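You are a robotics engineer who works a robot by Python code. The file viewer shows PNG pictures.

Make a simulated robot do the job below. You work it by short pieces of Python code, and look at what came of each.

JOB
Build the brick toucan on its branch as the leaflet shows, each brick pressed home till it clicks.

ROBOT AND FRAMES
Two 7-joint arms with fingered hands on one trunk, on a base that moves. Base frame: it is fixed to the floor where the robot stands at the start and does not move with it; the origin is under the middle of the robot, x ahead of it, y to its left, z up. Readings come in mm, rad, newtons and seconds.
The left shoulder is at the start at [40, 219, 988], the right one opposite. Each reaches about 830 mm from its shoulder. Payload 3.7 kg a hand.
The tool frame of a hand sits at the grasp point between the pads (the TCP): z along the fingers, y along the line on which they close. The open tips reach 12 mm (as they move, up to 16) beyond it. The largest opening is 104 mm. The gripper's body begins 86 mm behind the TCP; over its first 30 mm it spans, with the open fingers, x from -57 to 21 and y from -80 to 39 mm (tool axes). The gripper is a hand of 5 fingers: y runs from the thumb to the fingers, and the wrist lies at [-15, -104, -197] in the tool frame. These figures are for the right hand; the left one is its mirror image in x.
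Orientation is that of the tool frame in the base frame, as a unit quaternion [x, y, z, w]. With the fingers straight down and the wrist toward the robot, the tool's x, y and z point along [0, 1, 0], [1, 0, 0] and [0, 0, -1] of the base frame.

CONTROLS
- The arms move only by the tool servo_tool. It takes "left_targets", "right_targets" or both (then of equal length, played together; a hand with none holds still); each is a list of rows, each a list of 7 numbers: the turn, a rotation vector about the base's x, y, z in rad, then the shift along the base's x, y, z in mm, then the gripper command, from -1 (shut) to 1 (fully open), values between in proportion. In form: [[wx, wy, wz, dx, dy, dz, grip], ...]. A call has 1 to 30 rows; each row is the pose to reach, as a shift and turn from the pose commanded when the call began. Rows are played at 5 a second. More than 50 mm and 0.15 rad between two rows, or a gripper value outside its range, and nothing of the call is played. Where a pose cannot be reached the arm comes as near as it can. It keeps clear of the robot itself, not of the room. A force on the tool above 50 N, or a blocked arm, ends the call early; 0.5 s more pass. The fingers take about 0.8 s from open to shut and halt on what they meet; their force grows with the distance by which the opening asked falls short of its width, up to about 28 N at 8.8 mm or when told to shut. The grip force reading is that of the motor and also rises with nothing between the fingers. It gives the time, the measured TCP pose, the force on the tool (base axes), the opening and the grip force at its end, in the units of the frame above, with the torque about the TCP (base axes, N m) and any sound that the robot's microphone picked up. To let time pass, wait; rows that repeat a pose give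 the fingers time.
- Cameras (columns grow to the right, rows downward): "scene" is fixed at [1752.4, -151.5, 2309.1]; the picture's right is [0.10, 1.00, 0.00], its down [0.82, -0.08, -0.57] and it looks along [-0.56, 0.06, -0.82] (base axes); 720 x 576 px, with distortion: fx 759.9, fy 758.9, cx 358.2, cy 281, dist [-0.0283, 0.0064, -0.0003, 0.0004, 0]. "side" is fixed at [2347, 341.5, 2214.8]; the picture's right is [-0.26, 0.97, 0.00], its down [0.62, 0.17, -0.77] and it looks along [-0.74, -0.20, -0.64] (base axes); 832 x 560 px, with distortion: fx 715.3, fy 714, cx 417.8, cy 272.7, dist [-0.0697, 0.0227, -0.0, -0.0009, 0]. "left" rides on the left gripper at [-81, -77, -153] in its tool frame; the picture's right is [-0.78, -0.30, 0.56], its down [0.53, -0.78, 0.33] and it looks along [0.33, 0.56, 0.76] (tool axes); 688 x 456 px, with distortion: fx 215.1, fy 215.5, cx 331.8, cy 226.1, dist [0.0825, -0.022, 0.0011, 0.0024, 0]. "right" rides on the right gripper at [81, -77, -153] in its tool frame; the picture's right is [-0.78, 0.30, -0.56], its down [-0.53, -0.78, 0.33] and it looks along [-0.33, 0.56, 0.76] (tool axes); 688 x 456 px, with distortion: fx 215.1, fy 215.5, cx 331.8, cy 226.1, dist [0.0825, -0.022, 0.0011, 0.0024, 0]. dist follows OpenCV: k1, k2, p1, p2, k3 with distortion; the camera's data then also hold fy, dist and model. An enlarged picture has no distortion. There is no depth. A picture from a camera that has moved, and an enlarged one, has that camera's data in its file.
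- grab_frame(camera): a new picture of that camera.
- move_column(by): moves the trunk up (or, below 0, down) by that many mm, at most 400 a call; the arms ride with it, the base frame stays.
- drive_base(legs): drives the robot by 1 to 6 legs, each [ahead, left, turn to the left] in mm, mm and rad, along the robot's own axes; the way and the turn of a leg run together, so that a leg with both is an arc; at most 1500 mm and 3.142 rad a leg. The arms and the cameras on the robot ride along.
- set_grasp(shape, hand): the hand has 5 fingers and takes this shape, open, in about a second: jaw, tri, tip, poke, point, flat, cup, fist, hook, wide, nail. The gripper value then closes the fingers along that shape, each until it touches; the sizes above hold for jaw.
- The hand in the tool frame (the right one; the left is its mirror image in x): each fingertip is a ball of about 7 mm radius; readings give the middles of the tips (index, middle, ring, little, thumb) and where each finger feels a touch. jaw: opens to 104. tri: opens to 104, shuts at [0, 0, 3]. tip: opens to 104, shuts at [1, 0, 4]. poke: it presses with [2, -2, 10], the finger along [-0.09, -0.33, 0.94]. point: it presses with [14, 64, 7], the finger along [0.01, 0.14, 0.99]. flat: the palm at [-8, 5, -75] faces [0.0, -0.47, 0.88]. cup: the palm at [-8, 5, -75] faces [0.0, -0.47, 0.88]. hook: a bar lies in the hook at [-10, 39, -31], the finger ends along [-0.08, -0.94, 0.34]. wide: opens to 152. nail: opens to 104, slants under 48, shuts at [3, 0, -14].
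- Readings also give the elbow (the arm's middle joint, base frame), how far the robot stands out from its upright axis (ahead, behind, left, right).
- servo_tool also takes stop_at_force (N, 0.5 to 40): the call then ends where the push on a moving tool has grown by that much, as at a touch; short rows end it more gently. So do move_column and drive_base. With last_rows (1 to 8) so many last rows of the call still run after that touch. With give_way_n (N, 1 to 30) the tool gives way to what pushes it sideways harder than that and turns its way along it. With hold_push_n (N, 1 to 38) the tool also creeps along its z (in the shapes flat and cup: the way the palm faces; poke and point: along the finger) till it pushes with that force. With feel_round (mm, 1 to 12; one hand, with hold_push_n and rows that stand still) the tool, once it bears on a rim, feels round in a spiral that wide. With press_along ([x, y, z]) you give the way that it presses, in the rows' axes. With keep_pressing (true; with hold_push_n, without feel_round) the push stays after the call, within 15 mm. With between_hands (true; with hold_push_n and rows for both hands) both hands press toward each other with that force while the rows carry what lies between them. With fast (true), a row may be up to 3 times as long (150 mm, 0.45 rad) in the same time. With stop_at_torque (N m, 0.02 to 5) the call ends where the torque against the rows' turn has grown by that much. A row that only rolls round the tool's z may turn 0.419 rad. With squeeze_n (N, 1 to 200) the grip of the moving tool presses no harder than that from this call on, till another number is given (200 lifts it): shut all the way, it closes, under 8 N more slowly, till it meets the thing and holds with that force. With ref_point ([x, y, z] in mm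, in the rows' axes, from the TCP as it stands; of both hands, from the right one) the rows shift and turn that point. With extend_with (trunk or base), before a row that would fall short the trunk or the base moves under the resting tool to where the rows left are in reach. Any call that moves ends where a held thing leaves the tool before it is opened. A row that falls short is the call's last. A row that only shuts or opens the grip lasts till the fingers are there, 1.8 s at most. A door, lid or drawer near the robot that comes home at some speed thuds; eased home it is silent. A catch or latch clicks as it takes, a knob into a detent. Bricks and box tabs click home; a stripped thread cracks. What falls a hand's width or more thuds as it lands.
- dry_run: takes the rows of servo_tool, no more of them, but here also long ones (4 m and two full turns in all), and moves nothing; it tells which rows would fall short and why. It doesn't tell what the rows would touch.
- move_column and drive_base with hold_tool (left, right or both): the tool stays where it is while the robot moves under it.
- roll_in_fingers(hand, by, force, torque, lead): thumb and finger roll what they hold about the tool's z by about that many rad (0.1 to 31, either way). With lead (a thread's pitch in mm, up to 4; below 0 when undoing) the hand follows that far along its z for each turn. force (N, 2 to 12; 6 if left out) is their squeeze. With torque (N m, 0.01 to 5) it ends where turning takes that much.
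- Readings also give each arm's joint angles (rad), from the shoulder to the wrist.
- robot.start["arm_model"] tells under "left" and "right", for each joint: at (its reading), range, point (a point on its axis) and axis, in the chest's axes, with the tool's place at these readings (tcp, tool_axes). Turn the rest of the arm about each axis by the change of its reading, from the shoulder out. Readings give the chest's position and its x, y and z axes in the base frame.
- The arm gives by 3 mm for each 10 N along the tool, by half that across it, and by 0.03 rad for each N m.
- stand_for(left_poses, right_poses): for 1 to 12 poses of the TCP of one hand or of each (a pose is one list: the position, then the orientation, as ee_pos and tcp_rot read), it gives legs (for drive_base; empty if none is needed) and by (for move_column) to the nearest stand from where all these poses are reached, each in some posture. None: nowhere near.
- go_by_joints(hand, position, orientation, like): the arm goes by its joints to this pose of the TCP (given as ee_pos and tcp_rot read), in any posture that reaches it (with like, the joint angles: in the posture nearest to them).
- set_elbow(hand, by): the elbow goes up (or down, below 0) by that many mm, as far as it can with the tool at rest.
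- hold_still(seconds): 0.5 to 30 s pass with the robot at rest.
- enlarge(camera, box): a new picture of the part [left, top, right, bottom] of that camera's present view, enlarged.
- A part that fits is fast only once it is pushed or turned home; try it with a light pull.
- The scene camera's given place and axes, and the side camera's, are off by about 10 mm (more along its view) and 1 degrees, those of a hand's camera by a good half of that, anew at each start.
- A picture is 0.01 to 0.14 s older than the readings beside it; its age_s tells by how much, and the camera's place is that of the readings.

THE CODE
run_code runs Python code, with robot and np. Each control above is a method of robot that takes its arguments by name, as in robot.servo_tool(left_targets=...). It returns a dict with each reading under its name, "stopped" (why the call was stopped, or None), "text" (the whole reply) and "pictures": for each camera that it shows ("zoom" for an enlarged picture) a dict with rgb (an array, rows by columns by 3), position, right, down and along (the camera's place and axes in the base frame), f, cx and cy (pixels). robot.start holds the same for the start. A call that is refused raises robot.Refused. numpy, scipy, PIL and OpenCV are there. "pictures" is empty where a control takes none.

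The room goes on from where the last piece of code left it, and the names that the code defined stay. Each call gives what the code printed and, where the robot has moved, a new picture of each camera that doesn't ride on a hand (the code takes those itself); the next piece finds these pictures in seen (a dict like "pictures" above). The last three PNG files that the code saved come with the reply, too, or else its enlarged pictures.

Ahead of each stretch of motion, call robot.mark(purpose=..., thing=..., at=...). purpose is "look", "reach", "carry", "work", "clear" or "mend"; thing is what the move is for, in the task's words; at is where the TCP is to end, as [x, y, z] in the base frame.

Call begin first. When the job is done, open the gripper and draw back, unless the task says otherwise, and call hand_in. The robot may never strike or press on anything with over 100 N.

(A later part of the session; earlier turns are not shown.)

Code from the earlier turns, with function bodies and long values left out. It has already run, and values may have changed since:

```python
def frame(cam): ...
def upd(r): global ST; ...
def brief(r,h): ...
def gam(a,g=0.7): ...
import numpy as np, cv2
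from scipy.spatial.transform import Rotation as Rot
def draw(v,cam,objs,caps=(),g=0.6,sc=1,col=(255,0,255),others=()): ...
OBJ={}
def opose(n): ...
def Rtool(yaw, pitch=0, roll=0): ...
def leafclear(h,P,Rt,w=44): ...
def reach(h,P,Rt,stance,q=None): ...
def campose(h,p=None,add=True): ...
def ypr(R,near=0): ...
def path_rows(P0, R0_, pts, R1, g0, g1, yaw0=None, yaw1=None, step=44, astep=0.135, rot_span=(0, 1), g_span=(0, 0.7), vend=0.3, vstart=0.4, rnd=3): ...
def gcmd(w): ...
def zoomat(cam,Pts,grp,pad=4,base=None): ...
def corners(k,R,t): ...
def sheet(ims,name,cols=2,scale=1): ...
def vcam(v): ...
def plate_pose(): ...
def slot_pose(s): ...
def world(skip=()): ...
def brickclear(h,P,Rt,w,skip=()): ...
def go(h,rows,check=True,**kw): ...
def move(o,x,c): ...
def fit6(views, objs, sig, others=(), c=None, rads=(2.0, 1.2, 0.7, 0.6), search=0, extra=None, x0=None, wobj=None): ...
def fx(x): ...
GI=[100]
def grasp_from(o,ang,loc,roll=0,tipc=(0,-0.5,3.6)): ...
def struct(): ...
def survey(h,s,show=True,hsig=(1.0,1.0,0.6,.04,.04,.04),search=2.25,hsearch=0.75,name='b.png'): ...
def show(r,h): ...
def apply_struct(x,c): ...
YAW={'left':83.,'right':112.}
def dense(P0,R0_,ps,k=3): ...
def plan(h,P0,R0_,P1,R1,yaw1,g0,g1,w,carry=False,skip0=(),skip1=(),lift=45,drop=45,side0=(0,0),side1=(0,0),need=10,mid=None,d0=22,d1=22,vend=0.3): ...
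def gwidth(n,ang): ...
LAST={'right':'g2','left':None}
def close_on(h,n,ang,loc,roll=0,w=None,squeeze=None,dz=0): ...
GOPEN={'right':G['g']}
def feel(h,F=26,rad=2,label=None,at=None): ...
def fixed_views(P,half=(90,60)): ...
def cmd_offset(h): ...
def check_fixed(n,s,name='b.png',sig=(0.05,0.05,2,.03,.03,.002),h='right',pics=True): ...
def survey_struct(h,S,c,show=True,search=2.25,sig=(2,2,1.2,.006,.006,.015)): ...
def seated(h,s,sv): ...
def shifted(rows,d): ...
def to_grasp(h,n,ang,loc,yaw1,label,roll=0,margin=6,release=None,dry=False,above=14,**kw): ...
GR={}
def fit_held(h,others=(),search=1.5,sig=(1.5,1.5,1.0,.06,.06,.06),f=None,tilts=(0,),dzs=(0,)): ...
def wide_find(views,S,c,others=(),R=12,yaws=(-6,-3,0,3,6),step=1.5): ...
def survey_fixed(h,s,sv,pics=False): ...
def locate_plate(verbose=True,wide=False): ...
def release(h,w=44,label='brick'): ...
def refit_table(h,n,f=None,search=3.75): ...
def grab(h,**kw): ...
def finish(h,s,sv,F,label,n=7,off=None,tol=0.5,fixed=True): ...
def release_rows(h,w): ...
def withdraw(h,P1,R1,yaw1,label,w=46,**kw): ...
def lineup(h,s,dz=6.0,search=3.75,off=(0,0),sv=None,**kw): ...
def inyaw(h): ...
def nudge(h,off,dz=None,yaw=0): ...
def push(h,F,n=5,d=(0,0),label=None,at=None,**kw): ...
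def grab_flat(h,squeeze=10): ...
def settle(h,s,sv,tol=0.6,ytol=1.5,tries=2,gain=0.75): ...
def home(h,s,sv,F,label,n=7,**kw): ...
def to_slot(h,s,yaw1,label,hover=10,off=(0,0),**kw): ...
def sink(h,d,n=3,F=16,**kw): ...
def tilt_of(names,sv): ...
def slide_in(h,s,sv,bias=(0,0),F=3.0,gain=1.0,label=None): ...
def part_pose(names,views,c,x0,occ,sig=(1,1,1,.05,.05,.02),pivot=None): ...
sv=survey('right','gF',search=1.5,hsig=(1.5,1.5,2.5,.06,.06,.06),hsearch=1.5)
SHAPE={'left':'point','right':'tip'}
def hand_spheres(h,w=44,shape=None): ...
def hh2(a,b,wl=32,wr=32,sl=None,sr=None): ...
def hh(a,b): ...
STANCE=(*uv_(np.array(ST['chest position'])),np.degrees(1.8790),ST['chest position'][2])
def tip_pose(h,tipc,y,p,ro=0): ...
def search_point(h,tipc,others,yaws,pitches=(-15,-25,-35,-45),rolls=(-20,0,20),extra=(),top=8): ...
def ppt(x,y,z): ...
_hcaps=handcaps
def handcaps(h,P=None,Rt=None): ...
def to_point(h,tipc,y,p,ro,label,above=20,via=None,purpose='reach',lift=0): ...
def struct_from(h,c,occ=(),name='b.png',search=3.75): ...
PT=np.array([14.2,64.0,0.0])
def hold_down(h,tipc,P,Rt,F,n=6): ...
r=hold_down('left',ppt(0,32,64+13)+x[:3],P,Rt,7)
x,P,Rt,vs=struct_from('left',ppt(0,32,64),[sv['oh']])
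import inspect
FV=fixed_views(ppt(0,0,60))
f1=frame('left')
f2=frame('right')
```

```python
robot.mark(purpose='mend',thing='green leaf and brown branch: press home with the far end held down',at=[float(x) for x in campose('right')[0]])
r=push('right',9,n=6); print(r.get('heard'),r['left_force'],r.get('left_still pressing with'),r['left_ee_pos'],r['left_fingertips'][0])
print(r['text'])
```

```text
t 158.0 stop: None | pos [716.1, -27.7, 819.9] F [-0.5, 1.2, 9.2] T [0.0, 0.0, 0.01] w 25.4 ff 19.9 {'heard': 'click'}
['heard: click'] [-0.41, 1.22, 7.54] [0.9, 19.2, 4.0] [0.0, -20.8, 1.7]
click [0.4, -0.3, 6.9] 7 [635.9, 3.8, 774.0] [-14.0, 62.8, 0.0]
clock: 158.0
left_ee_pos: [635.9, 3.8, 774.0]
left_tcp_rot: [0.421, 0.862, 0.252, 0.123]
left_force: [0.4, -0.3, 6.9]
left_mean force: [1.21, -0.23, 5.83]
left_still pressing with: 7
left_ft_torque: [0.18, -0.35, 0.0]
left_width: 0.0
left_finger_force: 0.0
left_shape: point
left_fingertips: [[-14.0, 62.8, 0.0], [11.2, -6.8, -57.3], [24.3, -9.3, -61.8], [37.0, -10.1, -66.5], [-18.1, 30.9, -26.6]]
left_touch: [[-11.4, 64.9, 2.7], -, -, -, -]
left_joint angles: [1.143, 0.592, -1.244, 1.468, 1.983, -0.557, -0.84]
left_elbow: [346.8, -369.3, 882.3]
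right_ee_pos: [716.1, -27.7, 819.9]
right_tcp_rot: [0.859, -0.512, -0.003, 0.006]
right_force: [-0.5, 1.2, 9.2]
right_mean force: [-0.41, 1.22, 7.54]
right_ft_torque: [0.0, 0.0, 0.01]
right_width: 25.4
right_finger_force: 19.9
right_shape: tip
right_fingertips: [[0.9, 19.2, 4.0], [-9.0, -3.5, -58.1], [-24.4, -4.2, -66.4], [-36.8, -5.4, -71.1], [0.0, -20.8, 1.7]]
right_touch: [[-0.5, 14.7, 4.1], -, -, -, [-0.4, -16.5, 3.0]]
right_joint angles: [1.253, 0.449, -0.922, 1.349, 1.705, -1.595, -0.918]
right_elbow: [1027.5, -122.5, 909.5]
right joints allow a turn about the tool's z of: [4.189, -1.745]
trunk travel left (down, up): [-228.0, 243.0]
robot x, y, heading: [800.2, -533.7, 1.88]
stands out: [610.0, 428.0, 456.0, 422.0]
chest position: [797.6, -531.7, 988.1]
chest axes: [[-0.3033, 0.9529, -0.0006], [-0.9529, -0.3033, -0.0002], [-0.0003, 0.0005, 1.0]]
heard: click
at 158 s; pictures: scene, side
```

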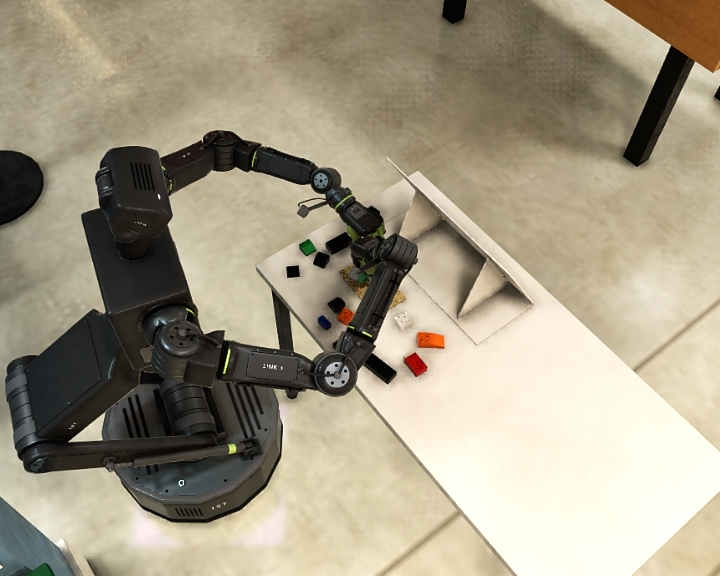

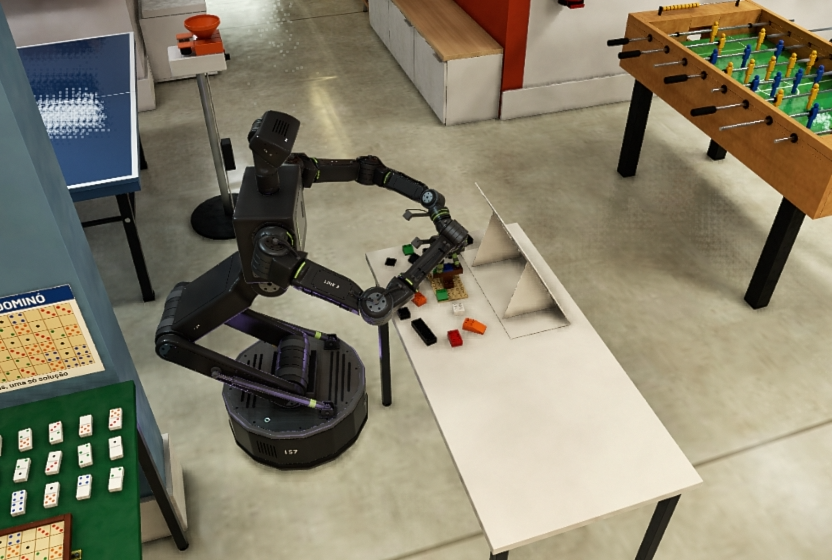

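```python
sv=survey('right','gF',search=2.25,hsig=(1.5,1.5,2.5,.06,.06,.06),hsearch=1.5)
FV=fixed_views(ppt(0,0,60))
sheet([gam(np.asarray(v['p']['rgb']),0.6)[:563] for v in FV],'a.png')
```

```text
held 0 0 [-0.27, 0.33, 0.4, 0.37, 0.41, 0.55] {'n': 128, 'inl': 0.62, 'sd': [0.28, 0.09, 0.39, 0.5, 0.46, 0.37]} in tool [ 2.17 -1.49 15.83]
struct [0.03, 1.18, -0.9, -0.09, 0.08, 0.15] {'n': 1519, 'inl': 0.79, 'sd': [0.06, 0.05, 0.11, 0.05, 0.06, 0.03]} 
 brick off seat (plate XYZ) [0.35 0.12 0.48] turn [-0.87 -0.16 -0.23]
at 158 s; pictures: b.png, a.png
```

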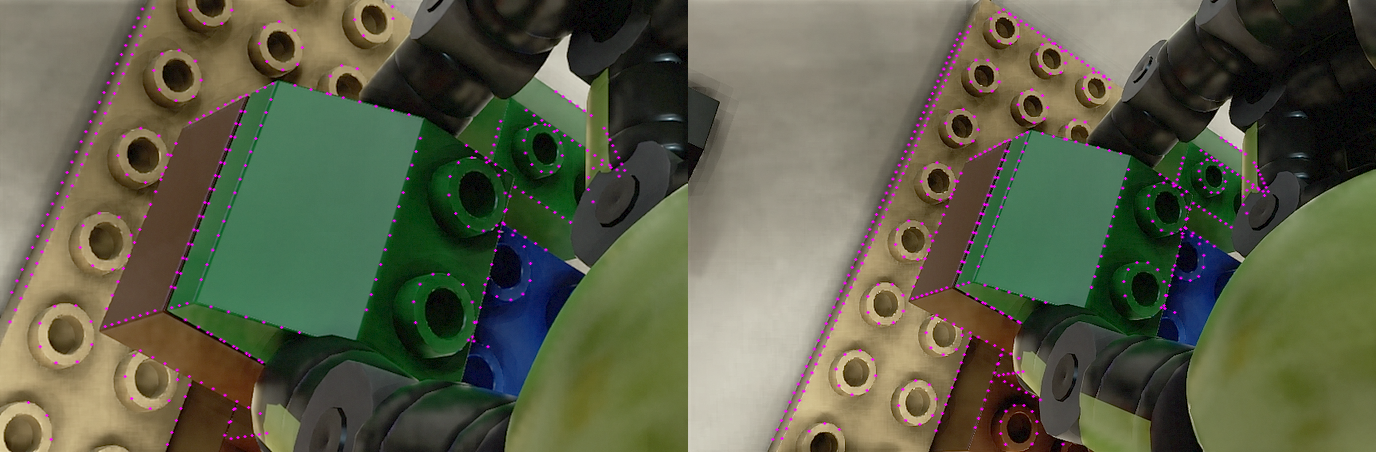

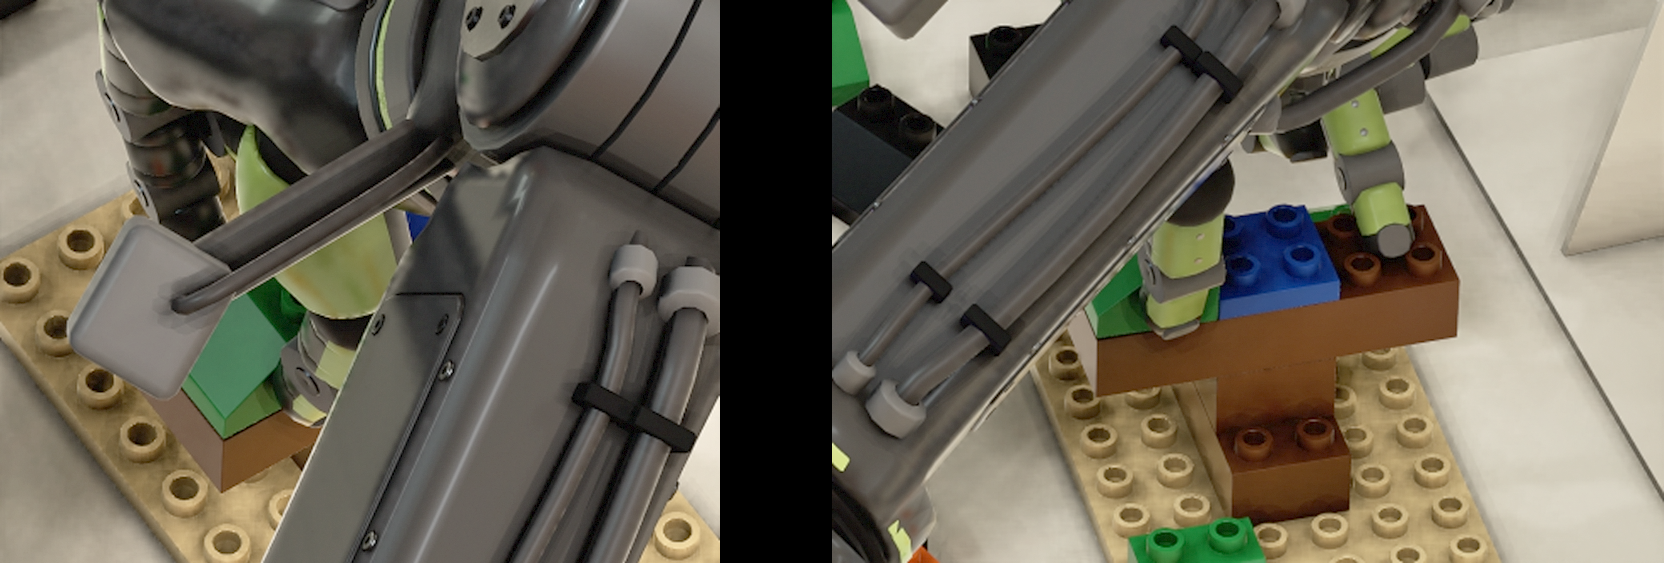

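```python
r=push('right',16,n=6,label='green leaf on the branch',at=campose('right')[0]); print(r.get('heard'),r['left_force'],r.get('left_still pressing with'),r['left_ee_pos'],r['left_fingertips'][0])
sv=survey('right','gF',search=2.25,hsig=(1.5,1.5,2.5,.06,.06,.06),hsearch=1.5)
FV=fixed_views(ppt(0,0,60))
sheet([gam(np.asarray(v['p']['rgb']),0.6)[:563] for v in FV],'a.png')
```

```text
t 159.6 stop: None | pos [715.1, -29.6, 818.9] F [0.0, 0.6, 16.6] T [0.03, -0.06, -0.02] w 26.0 ff 19.5 {'heard': 'click'}
['heard: click'] [0.54, 1.05, 14.32] [0.9, 19.2, 4.0] [0.0, -20.8, 1.7]
click [1.6, 1.6, 7.1] 7 [636.2, 4.0, 774.3] [-14.0, 62.8, 0.0]
held 0 0 [-0.15, 0.08, 0.39, 0.88, 0.5, 0.43] {'n': 126, 'inl': 0.65, 'sd': [0.28, 0.08, 0.39, 0.5, 0.48, 0.38]} in tool [ 1.8  -1.4  15.49]
struct [0.37, 0.6, 0.56, -0.09, 0.02, 0.16] {'n': 1508, 'inl': 0.78, 'sd': [0.06, 0.05, 0.11, 0.05, 0.06, 0.03]} 
 brick off seat (plate XYZ) [ 0.08  0.12 -0.29] turn [ 0.42 -0.11  0.15]
at 160 s; pictures: scene, side, b.png, a.png
```

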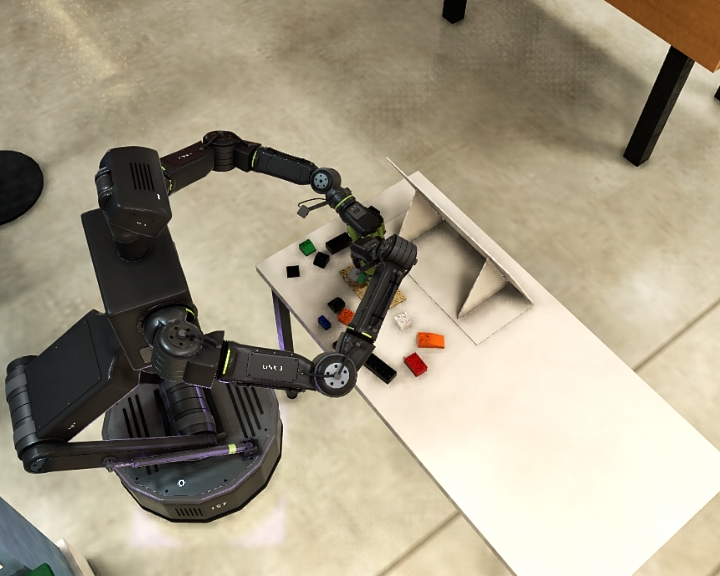

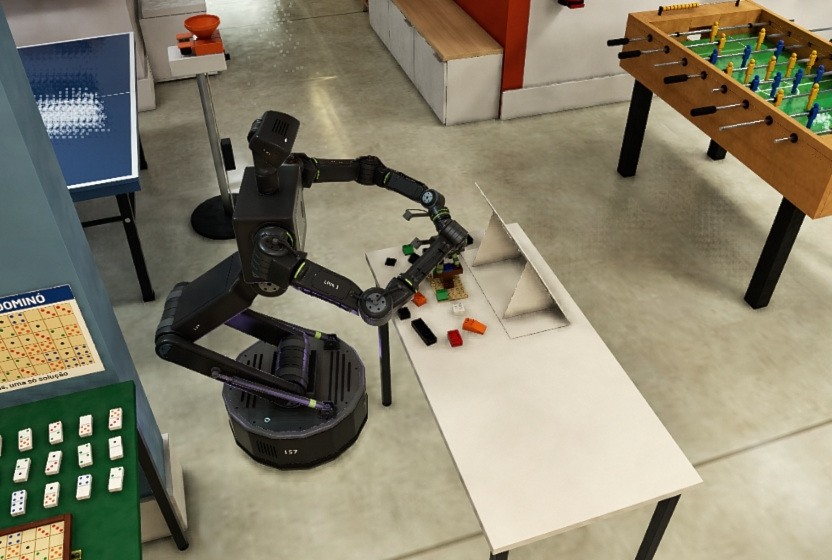

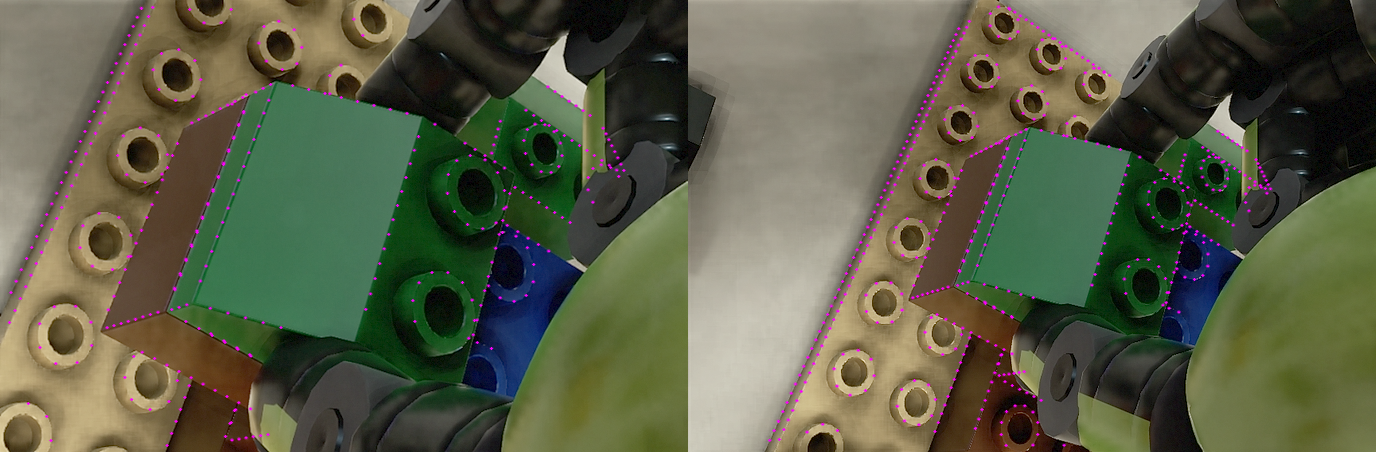

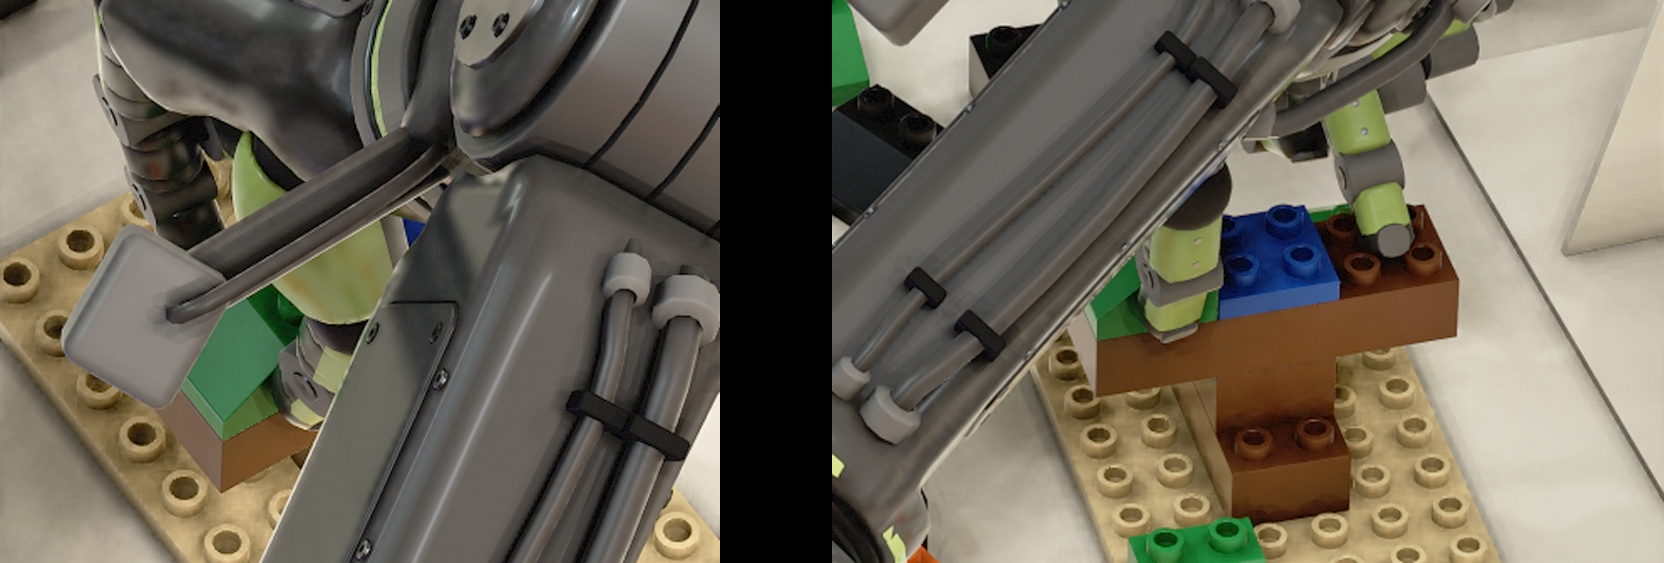

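```python
seated('right','gF',sv)
print(PT,STANCE,YAW,GOPEN,SHAPE)
# right hand at gB seat
Pg,Rg=grasp_from(opose('g3'),90,(-2.5,0,12.5),0); print(Pg,ypr(Rg,120))
Rs,ts=slot_pose('gB'); Pb,Rb=grasp_from((OBJ['g3']['kind'],Rs,ts),90,(-2.5,0,12.5),0); print(Pb,ypr(Rb,209), 'leaf',leafclear('right',Pb,Rb),leafclear('right',Pb+[0,0,40],Rb))
q,e,mg=reach('right',Pb,Rb,STANCE); print(q,e,mg)
tipc=ppt(-8,-24,64+19.2+3.4+6.5)
search_point('left',tipc,[(Pb,Rb),(Pb+[0,0,10],Rb)],(30,45,60,75,90,105),pitches=(-15,-25,-35,-45),top=12)
```

```text
[14.2 64.   0. ] (np.float64(24.69030050008264), np.float64(-297.4318057323655), np.float64(107.65876970508168), 988.4) {'left': 38, 'right': np.float64(207.38861786815013)} {'right': np.float64(-0.16529794264322184), 'left': -0.11538461538461542} {'left': 'point', 'right': 'tip'}
[ 576.22 -160.98  755.83] [122.99   0.     0.  ]
[688.83  22.1  819.83] [208.81   0.     0.  ] leaf 57.632822026616395 57.6832728000644
[ 1.44  0.33 -1.16  0.96  1.85 -1.53 -1.14] 0.047508425405751536 [1.53 0.73 1.41 0.92 1.02 0.47 1.86]
[ 40.  75. -15.  20.  40. 147.  17.] ik 0.0 0.4 4
[ 40.  90. -15.   0.  40. 147.  18.] ik 0.0 0.4 4
[ 40.  90. -15.  20.  40. 147.  17.] ik 0.1 0.45 6
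[ 40. 105. -15.   0.  40. 147.  19.] ik 0.1 0.42 6
[ 40.  60. -15.  20.  40. 147.  20.] ik 0.0 0.42 4
[ 40.  60. -25.   0.  40. 137.  21.] ik 0.0 0.45 4
[ 40.  75. -15.   0.  40. 147.  20.] ik 0.0 0.41 4
[ 40. 105. -15.  20.  40. 147.  17.] ik 0.1 0.34 2
[ 40.  60. -25.  20.  40. 147.  18.] ik 0.0 0.37 4
[ 40.  60. -35.  20.  40. 147.  17.] ik 0.0 0.38 4
[ 40.  60. -45.   0.  40. 137.  17.] ik 0.0 0.46 4
[ 40.  60. -45.  20.  40. 144.  17.] ik 0.0 0.43 4
at 160 s; pictures: none, as the robot has not moved
```

```python
def pad(rows,n,first=0):
    r=[[0,0,0,0,0,0,rows[0][6]]]*first+list(rows); return r+[r[-1]]*(n-len(r))
def poses_of(P0,R0_,rows): return [(P0+np.array(r[3:6]),Rot.from_rotvec(r[:3]).as_matrix()@R0_) for r in rows]
def both(L,Rr,dry=False,**kw):
    n=max(len(L),len(Rr)); L=pad(L,n); Rr=pad(Rr,n); pl=poses_of(*campose('left'),L); pr=poses_of(*campose('right'),Rr)
    print('rows',n,'hands apart',[int(hh(a,b)) for a,b in zip(pl,pr)])
    r=robot.dry_run(left_targets=L,right_targets=Rr); print(r['text'].split('\n')[0])
    if dry: return
    if 'every row is in reach' not in r['text']: raise RuntimeError(r['text'])
    r=upd(robot.servo_tool(left_targets=L,right_targets=Rr,**kw)); brief(r,'left'); brief(r,'right'); return r
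def grasp_rows(h,n,ang,loc,yaw1,roll=0,margin=6,w0=None,above=14,**kw):
    P0,R0_=campose(h); w=gwidth(n,ang)+2*margin
    Pg,Rg=grasp_from(opose(n),ang,loc,roll); g1=gcmd(w); g0=gcmd(w0) if w0 else GOPEN[h]
    print(n,'yaw',round(ypr(Rg,yaw1)[0],1),'finger room',round(brickclear(h,Pg,Rg,w,(n,)),1))
    kw.setdefault('drop',36); kw.setdefault('d1',12)
    global hh; hh0=hh; hh=lambda a,b:999
    try: rows,ps=plan(h,P0,R0_,Pg+[0,0,above],Rg,yaw1,g0,g1,max(w,w0 or 0),skip0=(LAST[h],),skip1=(n,),vend=0.45,**kw)
    finally: hh=hh0
    def done(): YAW[h]=ypr(Rg,yaw1)[0]; GOPEN[h]=g1; GR[h]=(n,ang,loc,roll)
    return rows,Pg,done
Rr,Pg,done=grasp_rows('right','g3',90,(-2.5,0,12.5),123,w0=44)
Pl,Rl=campose('left'); print(cmd_offset('left')[1:].mean(0),cmd_offset('right').mean(0))
PW=np.array([465,-20,850.]); RW=Rtool(50,-30)
L,psl=path_rows(Pl,Rl,[Pl+[-8,-5,45],PW+[60,0,0],PW],RW,1,1,yaw0=38,yaw1=50,rot_span=(0.2,1))
print('left clear',[int(brickclear('left',P,R,32)) for P,R in psl],min(leafclear('left',P,R) for P,R in psl))
both(L,pad(Rr,len(Rr)+1,1),dry=True)
```

```text
g3 yaw 123.0 finger room 18.7
plan rows 13 extra 0 clear [25, 13, 11, 19, 36, 54, 57, 51, 45, 38, 29, 26, 20] leaf 119 other hand 999
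[ 0.76  0.09 -3.38] [-2.2   0.81 -9.47]
left clear [15, 42, 71, 102, 111, 110, 109] 49.71521578192557
rows 14 hands apart [18, 32, 50, 71, 94, 110, 118, 116, 112, 108, 107, 108, 100, 99]
every row is in reach
at 160 s; pictures: scene, side
```

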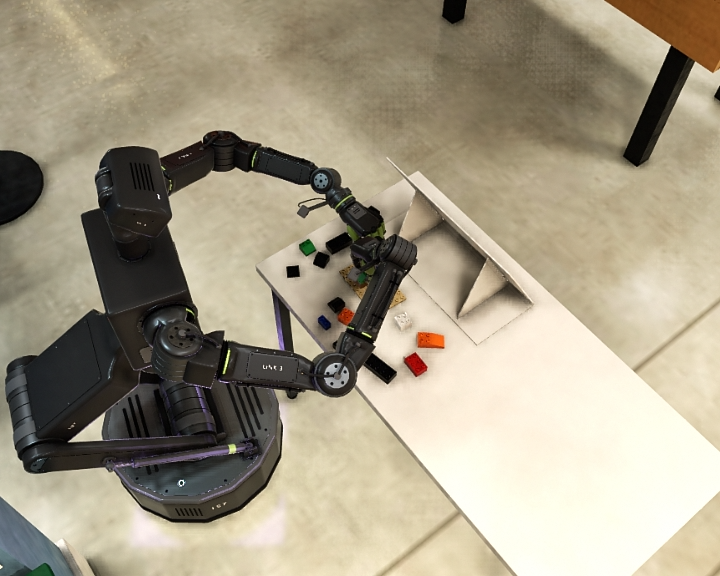

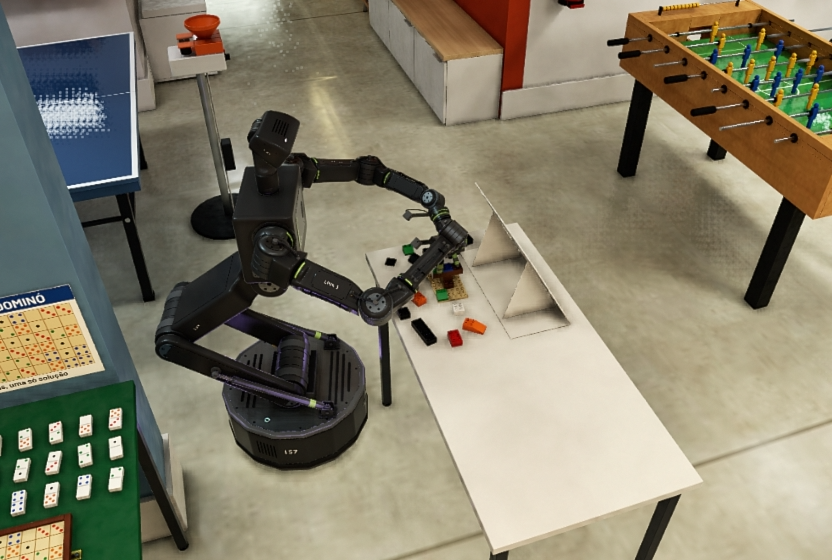

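```python
release('right',44,'green leaf on the branch')
Rr,Pg,done=grasp_rows('right','g3',90,(-2.5,0,12.5),123,w0=44); Rr=shifted(Rr,-cmd_offset('right').mean(0))
Pl,Rl=campose('left'); col=cmd_offset('left')[1:].mean(0); print(col)
L,psl=path_rows(Pl,Rl,[Pl+[-8,-5,45],PW+[60,0,0],PW],RW,1,1,yaw0=38,yaw1=50,rot_span=(0.2,1)); L=shifted(L,-col)
robot.mark(purpose='reach',thing='green slope (back leaf)',at=[float(x) for x in Pg])
r=both(L,Rr); done(); YAW['left']=50; print(r.get('heard'))
FV=locate_plate()
sheet([draw(v,vcam(v),struct(),v['caps'])[:563] for v in FV],'a.png')
```

```text
t 161.2 stop: None | pos [715.4, -30.6, 821.5] F [0.0, 0.1, 0.7] T [0.0, -0.01, 0.0] w 44.6 ff 0.1 {}
cmd offset was [-2.2   0.81 -9.47] None moved [-1.17 -1.78  1.17]
g3 yaw 123.0 finger room 18.7
plan rows 13 extra 0 clear [26, 14, 12, 21, 37, 55, 57, 52, 45, 39, 29, 26, 20] leaf 119 other hand 999
[ 0.85 -0.43 -3.58]
rows 13 hands apart [34, 30, 44, 68, 92, 110, 118, 114, 111, 110, 111, 103, 102]
every row is in reach
t 165.0 stop: None | pos [462.5, -21.6, 848.2] F [-0.1, -0.5, -0.7] T [-0.01, 0.03, -0.01] w 96.1 ff 0.0 {}
t 165.0 stop: None | pos [577.0, -160.4, 769.5] F [1.5, -1.1, -0.2] T [0.0, -0.03, -0.02] w 44.6 ff 0.1 {}
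None
-2889 -10.5 -3.0 0 [-11.1, -3.95, -0.55, -0.28, -0.18, 1.17] {'n': 3438, 'inl': 0.64, 'sd': [0.07, 0.03, 0.08, 0.03, 0.03, 0.03]}
-1531 -7.5 -6.0 3 [-9.18, -5.59, -0.58, -0.3, -0.99, 2.67] {'n': 2912, 'inl': 0.29, 'sd': [0.11, 0.06, 0.12, 0.06, 0.06, 0.05]}
-1488 -6.0 -1.5 0 [-6.3, -1.18, -1.03, -0.47, -0.22, 0.89] {'n': 2535, 'inl': 0.32, 'sd': [0.16, 0.05, 0.17, 0.06, 0.07, 0.05]}
plate [-11.1, -3.95, -0.55, -0.28, -0.18, 1.17] wide -> [692.39  -7.46] 29.98
at 165 s; pictures: scene, side, a.png
```

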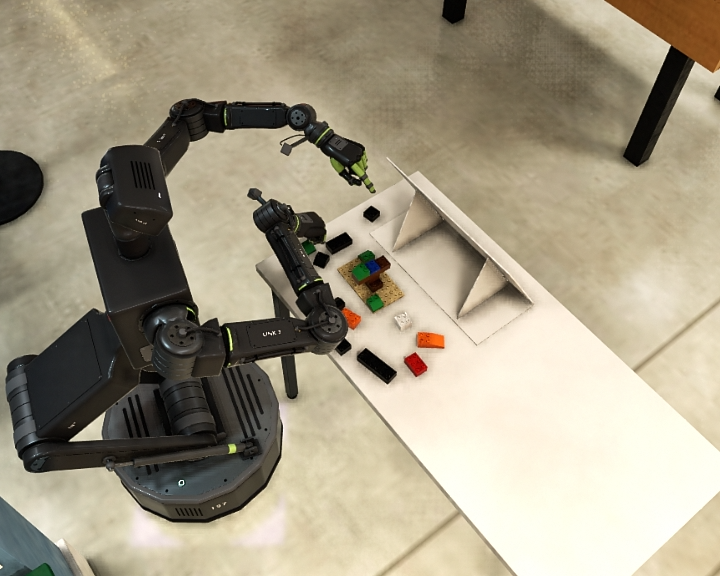

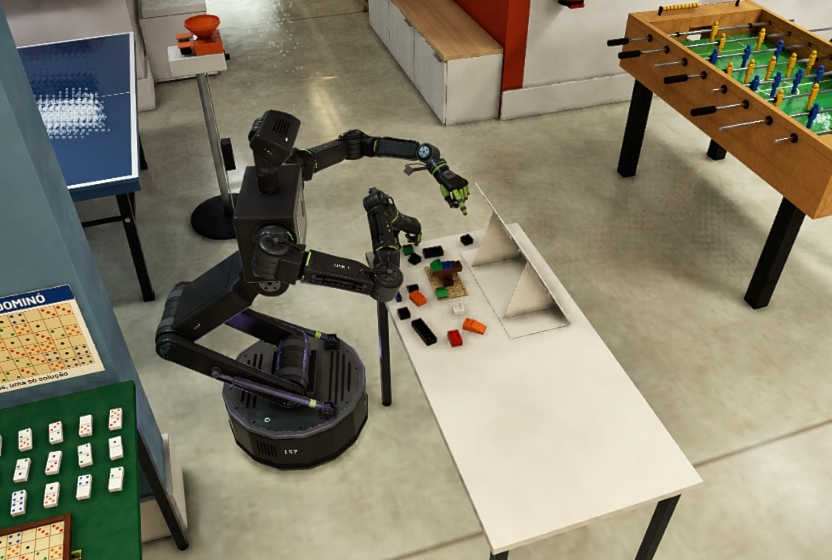

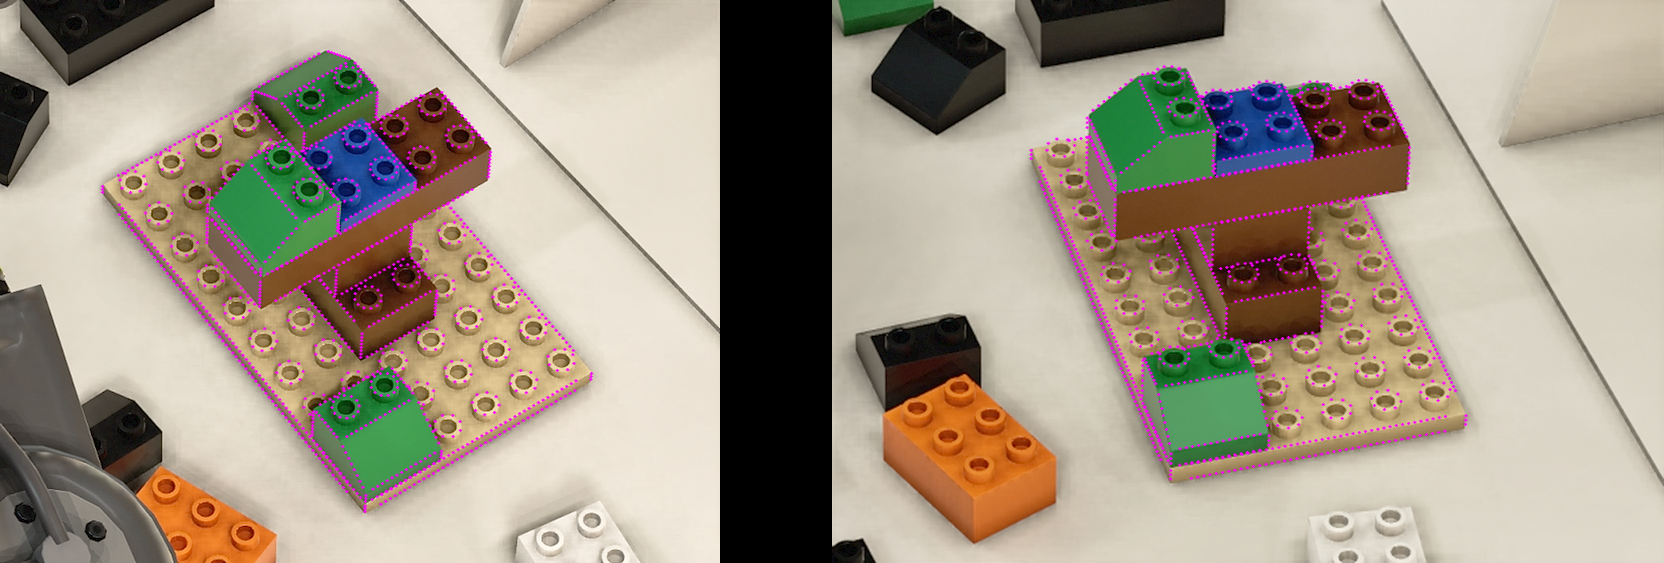

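```python
np.set_printoptions(suppress=True,precision=2)
print(np.array(L)[:4]); print(np.array(Rr)[:5])
keep=OBJ['plate']['x'].copy(); OBJ['plate']['x']=np.array([703.5,-3.5,np.radians(28.8)])
Pr0=np.array([715.4,-30.6,821.5]); Rr0=Rtool(208.3)
def filt(rows,tau,dt=0.02):
    A=np.vstack([np.zeros(6),np.array(rows)[:,:6]]); t=np.arange(len(A))*0.2; T=np.arange(0,t[-1]+0.6,dt)
    X=np.stack([np.interp(T,t,A[:,i]) for i in range(6)],1); Y=np.zeros_like(X)
    for i in range(1,len(T)): Y[i]=Y[i-1]+(X[i]-Y[i-1])*(1-np.exp(-dt/tau))
    return T,Y
for tau in(0.01,0.12,0.25):
    T,Y=filt(Rr,tau); print('R',tau,[round(brickclear('right',Pr0+y[3:],Rot.from_rotvec(y[:3]).as_matrix()@Rr0,44),1) for y in Y[:60:3]])
    T,Y=filt(L,tau); print('L',tau,[round(brickclear('left',Pl+y[3:],Rot.from_rotvec(y[:3]).as_matrix()@Rl,44),1) for y in Y[:60:3]])
OBJ['plate']['x']=keep
```

```text
[[  -0.      0.     -0.     -4.81   -2.05   25.89    1.  ]
 [  -0.      0.      0.01  -27.52   -7.78   51.28    1.  ]
 [  -0.01    0.01    0.07  -64.63  -14.93   65.82    1.  ]
 [  -0.02    0.02    0.13 -103.13  -20.75   75.51    1.  ]]
[[  0.    -0.    -0.01   0.7   -2.06  26.02  -0.15]
 [  0.    -0.    -0.14 -16.49 -17.92  33.33  -0.16]
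 [  0.    -0.    -0.28 -32.22 -32.43  30.22  -0.16]
 [  0.    -0.    -0.42 -45.58 -44.75  25.9   -0.16]
 [  0.    -0.    -0.56 -57.79 -56.01  21.24  -0.16]]
R 0.01 [np.float64(3.0), np.float64(2.9), np.float64(4.6), np.float64(9.9), np.float64(12.0), np.float64(13.2), np.float64(15.5), np.float64(16.8), np.float64(15.9), np.float64(14.9), np.float64(14.3), np.float64(14.9), np.float64(17.1), np.float64(20.6), np.float64(24.8), np.float64(29.4), np.float64(34.4), np.float64(39.6), np.float64(44.8), np.float64(50.2)]
L 0.01 [np.float64(-7.1), np.float64(0.2), np.float64(8.0), np.float64(15.8), np.float64(23.4), np.float64(31.1), np.float64(39.5), np.float64(48.0), np.float64(55.9), np.float64(64.8), np.float64(74.7), np.float64(84.2), np.float64(94.3), np.float64(104.5), np.float64(107.5), np.float64(110.2), np.float64(112.7), np.float64(115.4), np.float64(115.6), np.float64(114.5)]
R 0.12 [np.float64(3.0), np.float64(2.9), np.float64(2.9), np.float64(3.3), np.float64(5.5), np.float64(7.2), np.float64(9.6), np.float64(12.3), np.float64(13.8), np.float64(14.3), np.float64(14.3), np.float64(13.8), np.float64(13.4), np.float64(14.7), np.float64(17.4), np.float64(21.1), np.float64(25.4), np.float64(30.2), np.float64(35.3), np.float64(40.5)]
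L 0.12 [np.float64(-7.1), np.float64(-5.0), np.float64(-0.6), np.float64(5.1), np.float64(11.6), np.float64(18.5), np.float64(25.7), np.float64(33.3), np.float64(40.9), np.float64(48.9), np.float64(57.6), np.float64(66.7), np.float64(76.1), np.float64(86.1), np.float64(96.0), np.float64(103.9), np.float64(107.0), np.float64(110.0), np.float64(112.3), np.float64(114.5)]
R 0.25 [np.float64(3.0), np.float64(3.0), np.float64(2.9), np.float64(2.9), np.float64(2.7), np.float64(2.7), np.float64(3.5), np.float64(5.4), np.float64(7.7), np.float64(9.3), np.float64(10.3), np.float64(10.9), np.float64(11.1), np.float64(11.0), np.float64(11.1), np.float64(12.7), np.float64(15.6), np.float64(19.5), np.float64(23.9), np.float64(28.8)]
L 0.25 [np.float64(-7.1), np.float64(-6.0), np.float64(-3.4), np.float64(0.2), np.float64(4.8), np.float64(9.9), np.float64(15.6), np.float64(21.6), np.float64(27.7), np.float64(34.3), np.float64(41.6), np.float64(49.4), np.float64(57.6), np.float64(66.5), np.float64(75.6), np.float64(84.7), np.float64(93.7), np.float64(100.9), np.float64(103.9), np.float64(106.9)]
at 165 s; pictures: none, as the robot has not moved
```

```python
v,o=grab('right',squeeze=20); print(inyaw('right'))
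sheet([draw(v,vcam(v),[o],v['caps'])],'a.png',cols=1)
```

```text
g3 on table [0.14, 0.01, 0.44, 0.05, -0.03, -0.03] {'n': 155, 'inl': 0.74, 'sd': [0.06, 0.18, 0.27, 0.1, 0.1, 0.23]}
to go (tool axes) [ 1.56  0.36 13.82]
t 167.3 stop: None | pos [575.2, -162.0, 756.7] F [0.0, -0.2, -0.5] T [0.02, 0.02, -0.04] w 24.2 ff 19.6 {}
grasp error (tool axes) [ 1.38 -0.76 -0.85] [0.4, 18.3, 3.8] [-0.6, -20.8, 2.6] [[1.0, 15.2, 3.9], None, None, None, [-1.4, -15.8, 3.4]]
held 0 0 [0.74, -0.56, 0.26, 0.67, 0.01, 4.31] {'n': 129, 'inl': 0.63, 'sd': [0.09, 0.32, 0.41, 0.29, 0.32, 0.42]} in tool [-4.25 -0.18 16.66]
-4.66
at 167 s; pictures: scene, side, a.png
```

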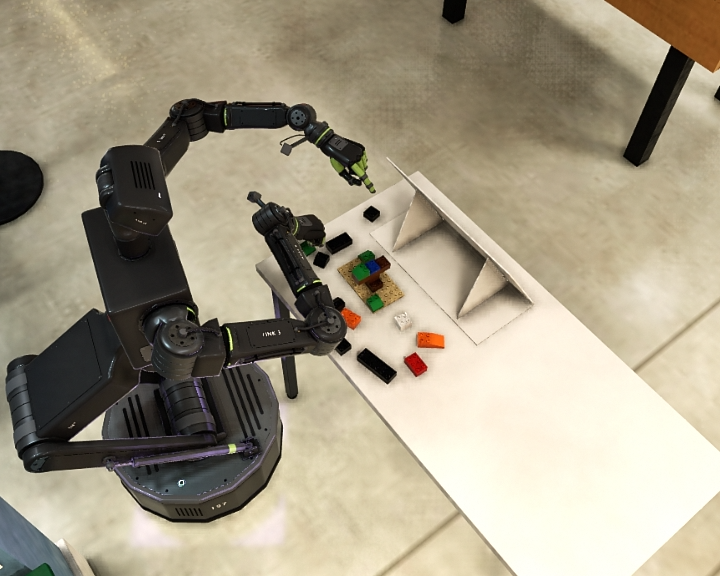

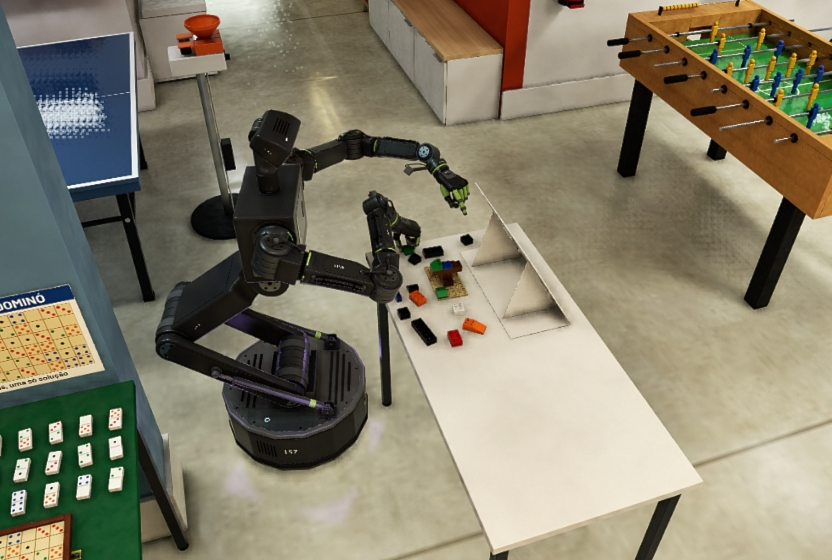

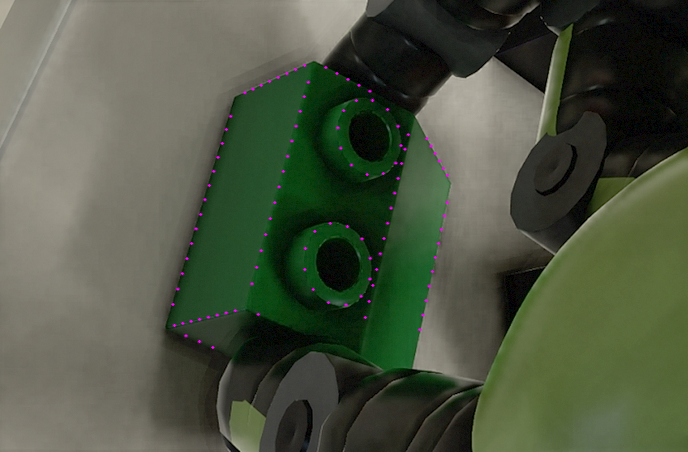

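```python
for i in range(2):
    v,o=fit_held('right',sig=(1.5,1.5,0.7,.03,.03,.06),others=world(),search=2.25); print(inyaw('right'))
sheet([draw(v,vcam(v),[o],v['caps'])],'a.png',cols=1)
```

```text
held 0 0 [-0.05, -0.33, 0.38, -0.11, -0.1, 0.12] {'n': 128, 'inl': 0.7, 'sd': [0.09, 0.37, 0.47, 0.29, 0.28, 0.37]} in tool [-4.03 -0.45 16.28]
-4.78
held 0 0 [-0.04, -0.2, 0.26, -0.07, -0.02, -0.05] {'n': 128, 'inl': 0.66, 'sd': [0.09, 0.37, 0.47, 0.28, 0.28, 0.37]} in tool [-3.89 -0.62 16.02]
-4.73
at 167 s; pictures: a.png
```

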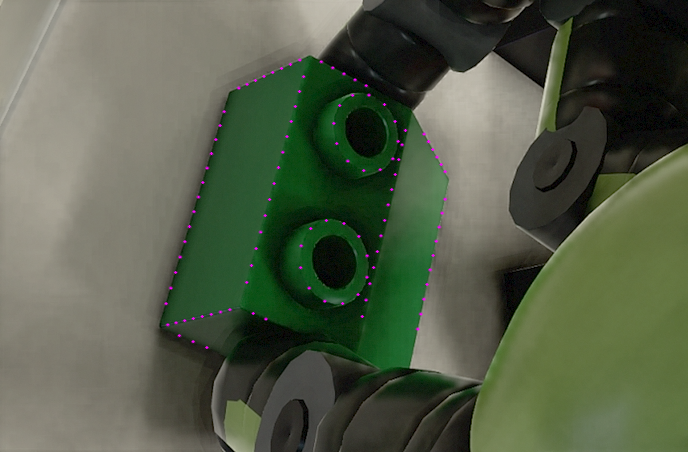

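```python
to_slot('right','gB',205,'green slope (back leaf)',hover=12,off=(0,0.8))
sv=survey('right','gB',search=3.75,hsearch=1.5)
```

```text
seat tool [677.37  16.52 819.77] [205.25   0.35   0.34] finger room at seat 2.2
plan rows 13 extra 0 clear [17, 24, 35, 43, 51, 56, 42, 29, 22, 22, 32, 14, 2] leaf 61 other hand 90
t 170.4 stop: None | pos [676.1, 16.0, 829.9] F [1.0, -0.2, 0.4] T [0.02, 0.02, -0.01] w 23.5 ff 19.7 {}
[1.393, 0.286, -1.002, 0.998, 1.695, -1.58, -1.019] None
held 0 0 [-0.12, -0.27, 0.07, -0.33, -0.42, -4.53] {'n': 128, 'inl': 0.59, 'sd': [0.31, 0.12, 0.42, 0.28, 0.29, 0.29]} in tool [-3.53 -0.74 15.98]
struct [0.76, 0.4, -0.39, -0.46, -0.13, 0.03] {'n': 2071, 'inl': 0.73, 'sd': [0.04, 0.02, 0.09, 0.03, 0.03, 0.03]} 
 brick off seat (plate XYZ) [-1.03  0.58 10.09] turn [ 0.03 -0.34 -4.33]
at 170 s; pictures: scene, side, b.png
```

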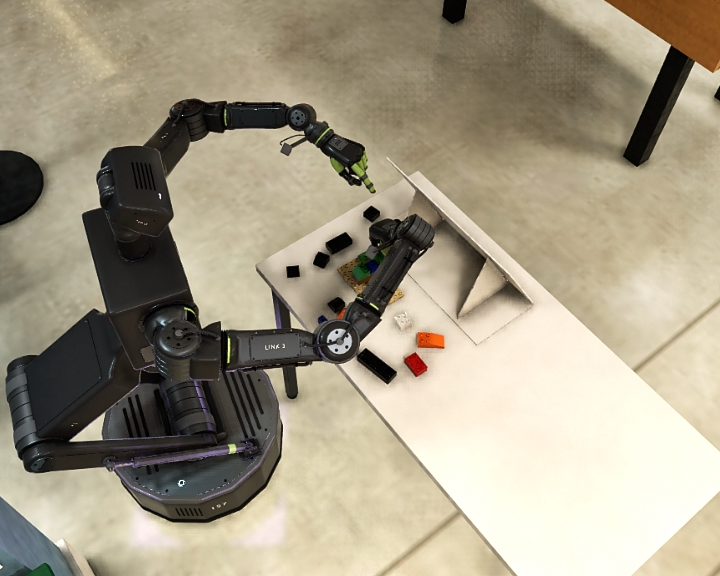

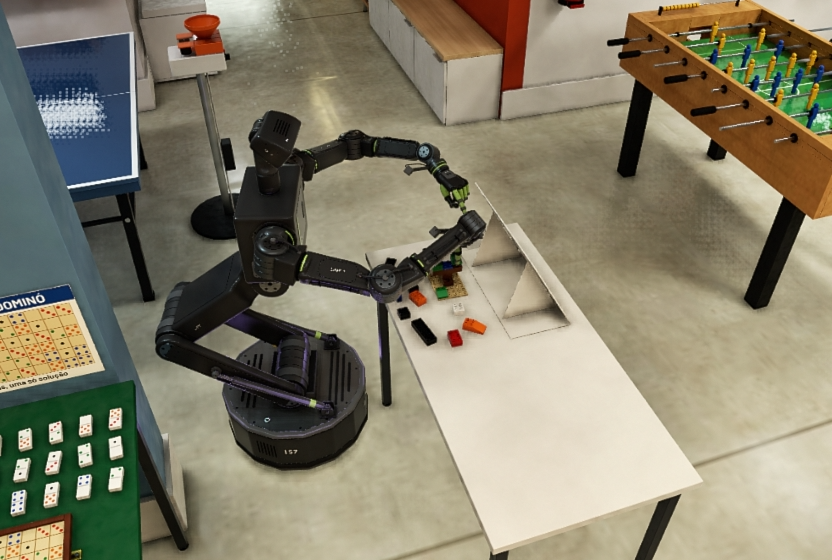

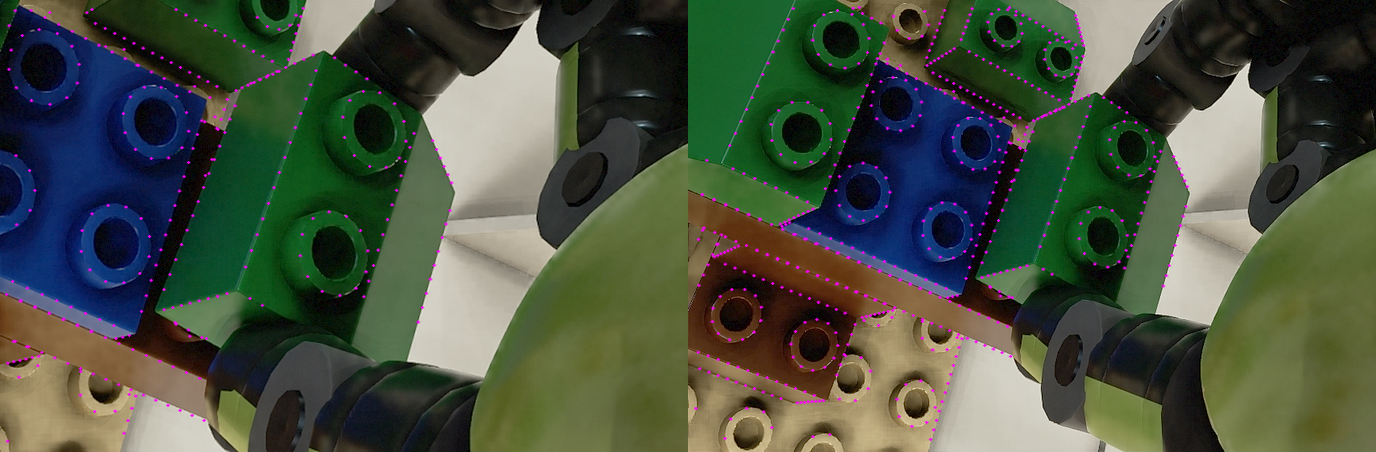

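```python
apply_struct(sv['x'],sv['c'])
tipc=ppt(0,-24,64+19.2+3.4+6.2)
to_point('left',tipc,55,-30,0,'front leaf: hold the branch down',above=16)
x,P,Rt,vs=struct_from('left',ppt(0,-24,80),occ=[sv['oh']])
```

```text
8 other hand 35 leaf 72 bricks 14
t 172.4 stop: None | pos [664.0, -64.7, 819.0] F [0.9, 0.6, -0.5] T [0.0, -0.01, 0.0] w 96.1 ff 0.0 {}
None [-14.7, 62.5, 0.1]
struct [-3.81, -0.59, 0.67, -0.49, -0.0, 0.19] {'n': 1480, 'inl': 0.63, 'sd': [0.07, 0.13, 0.09, 0.09, 0.05, 0.05]}
at 172 s; pictures: scene, side, b.png
```

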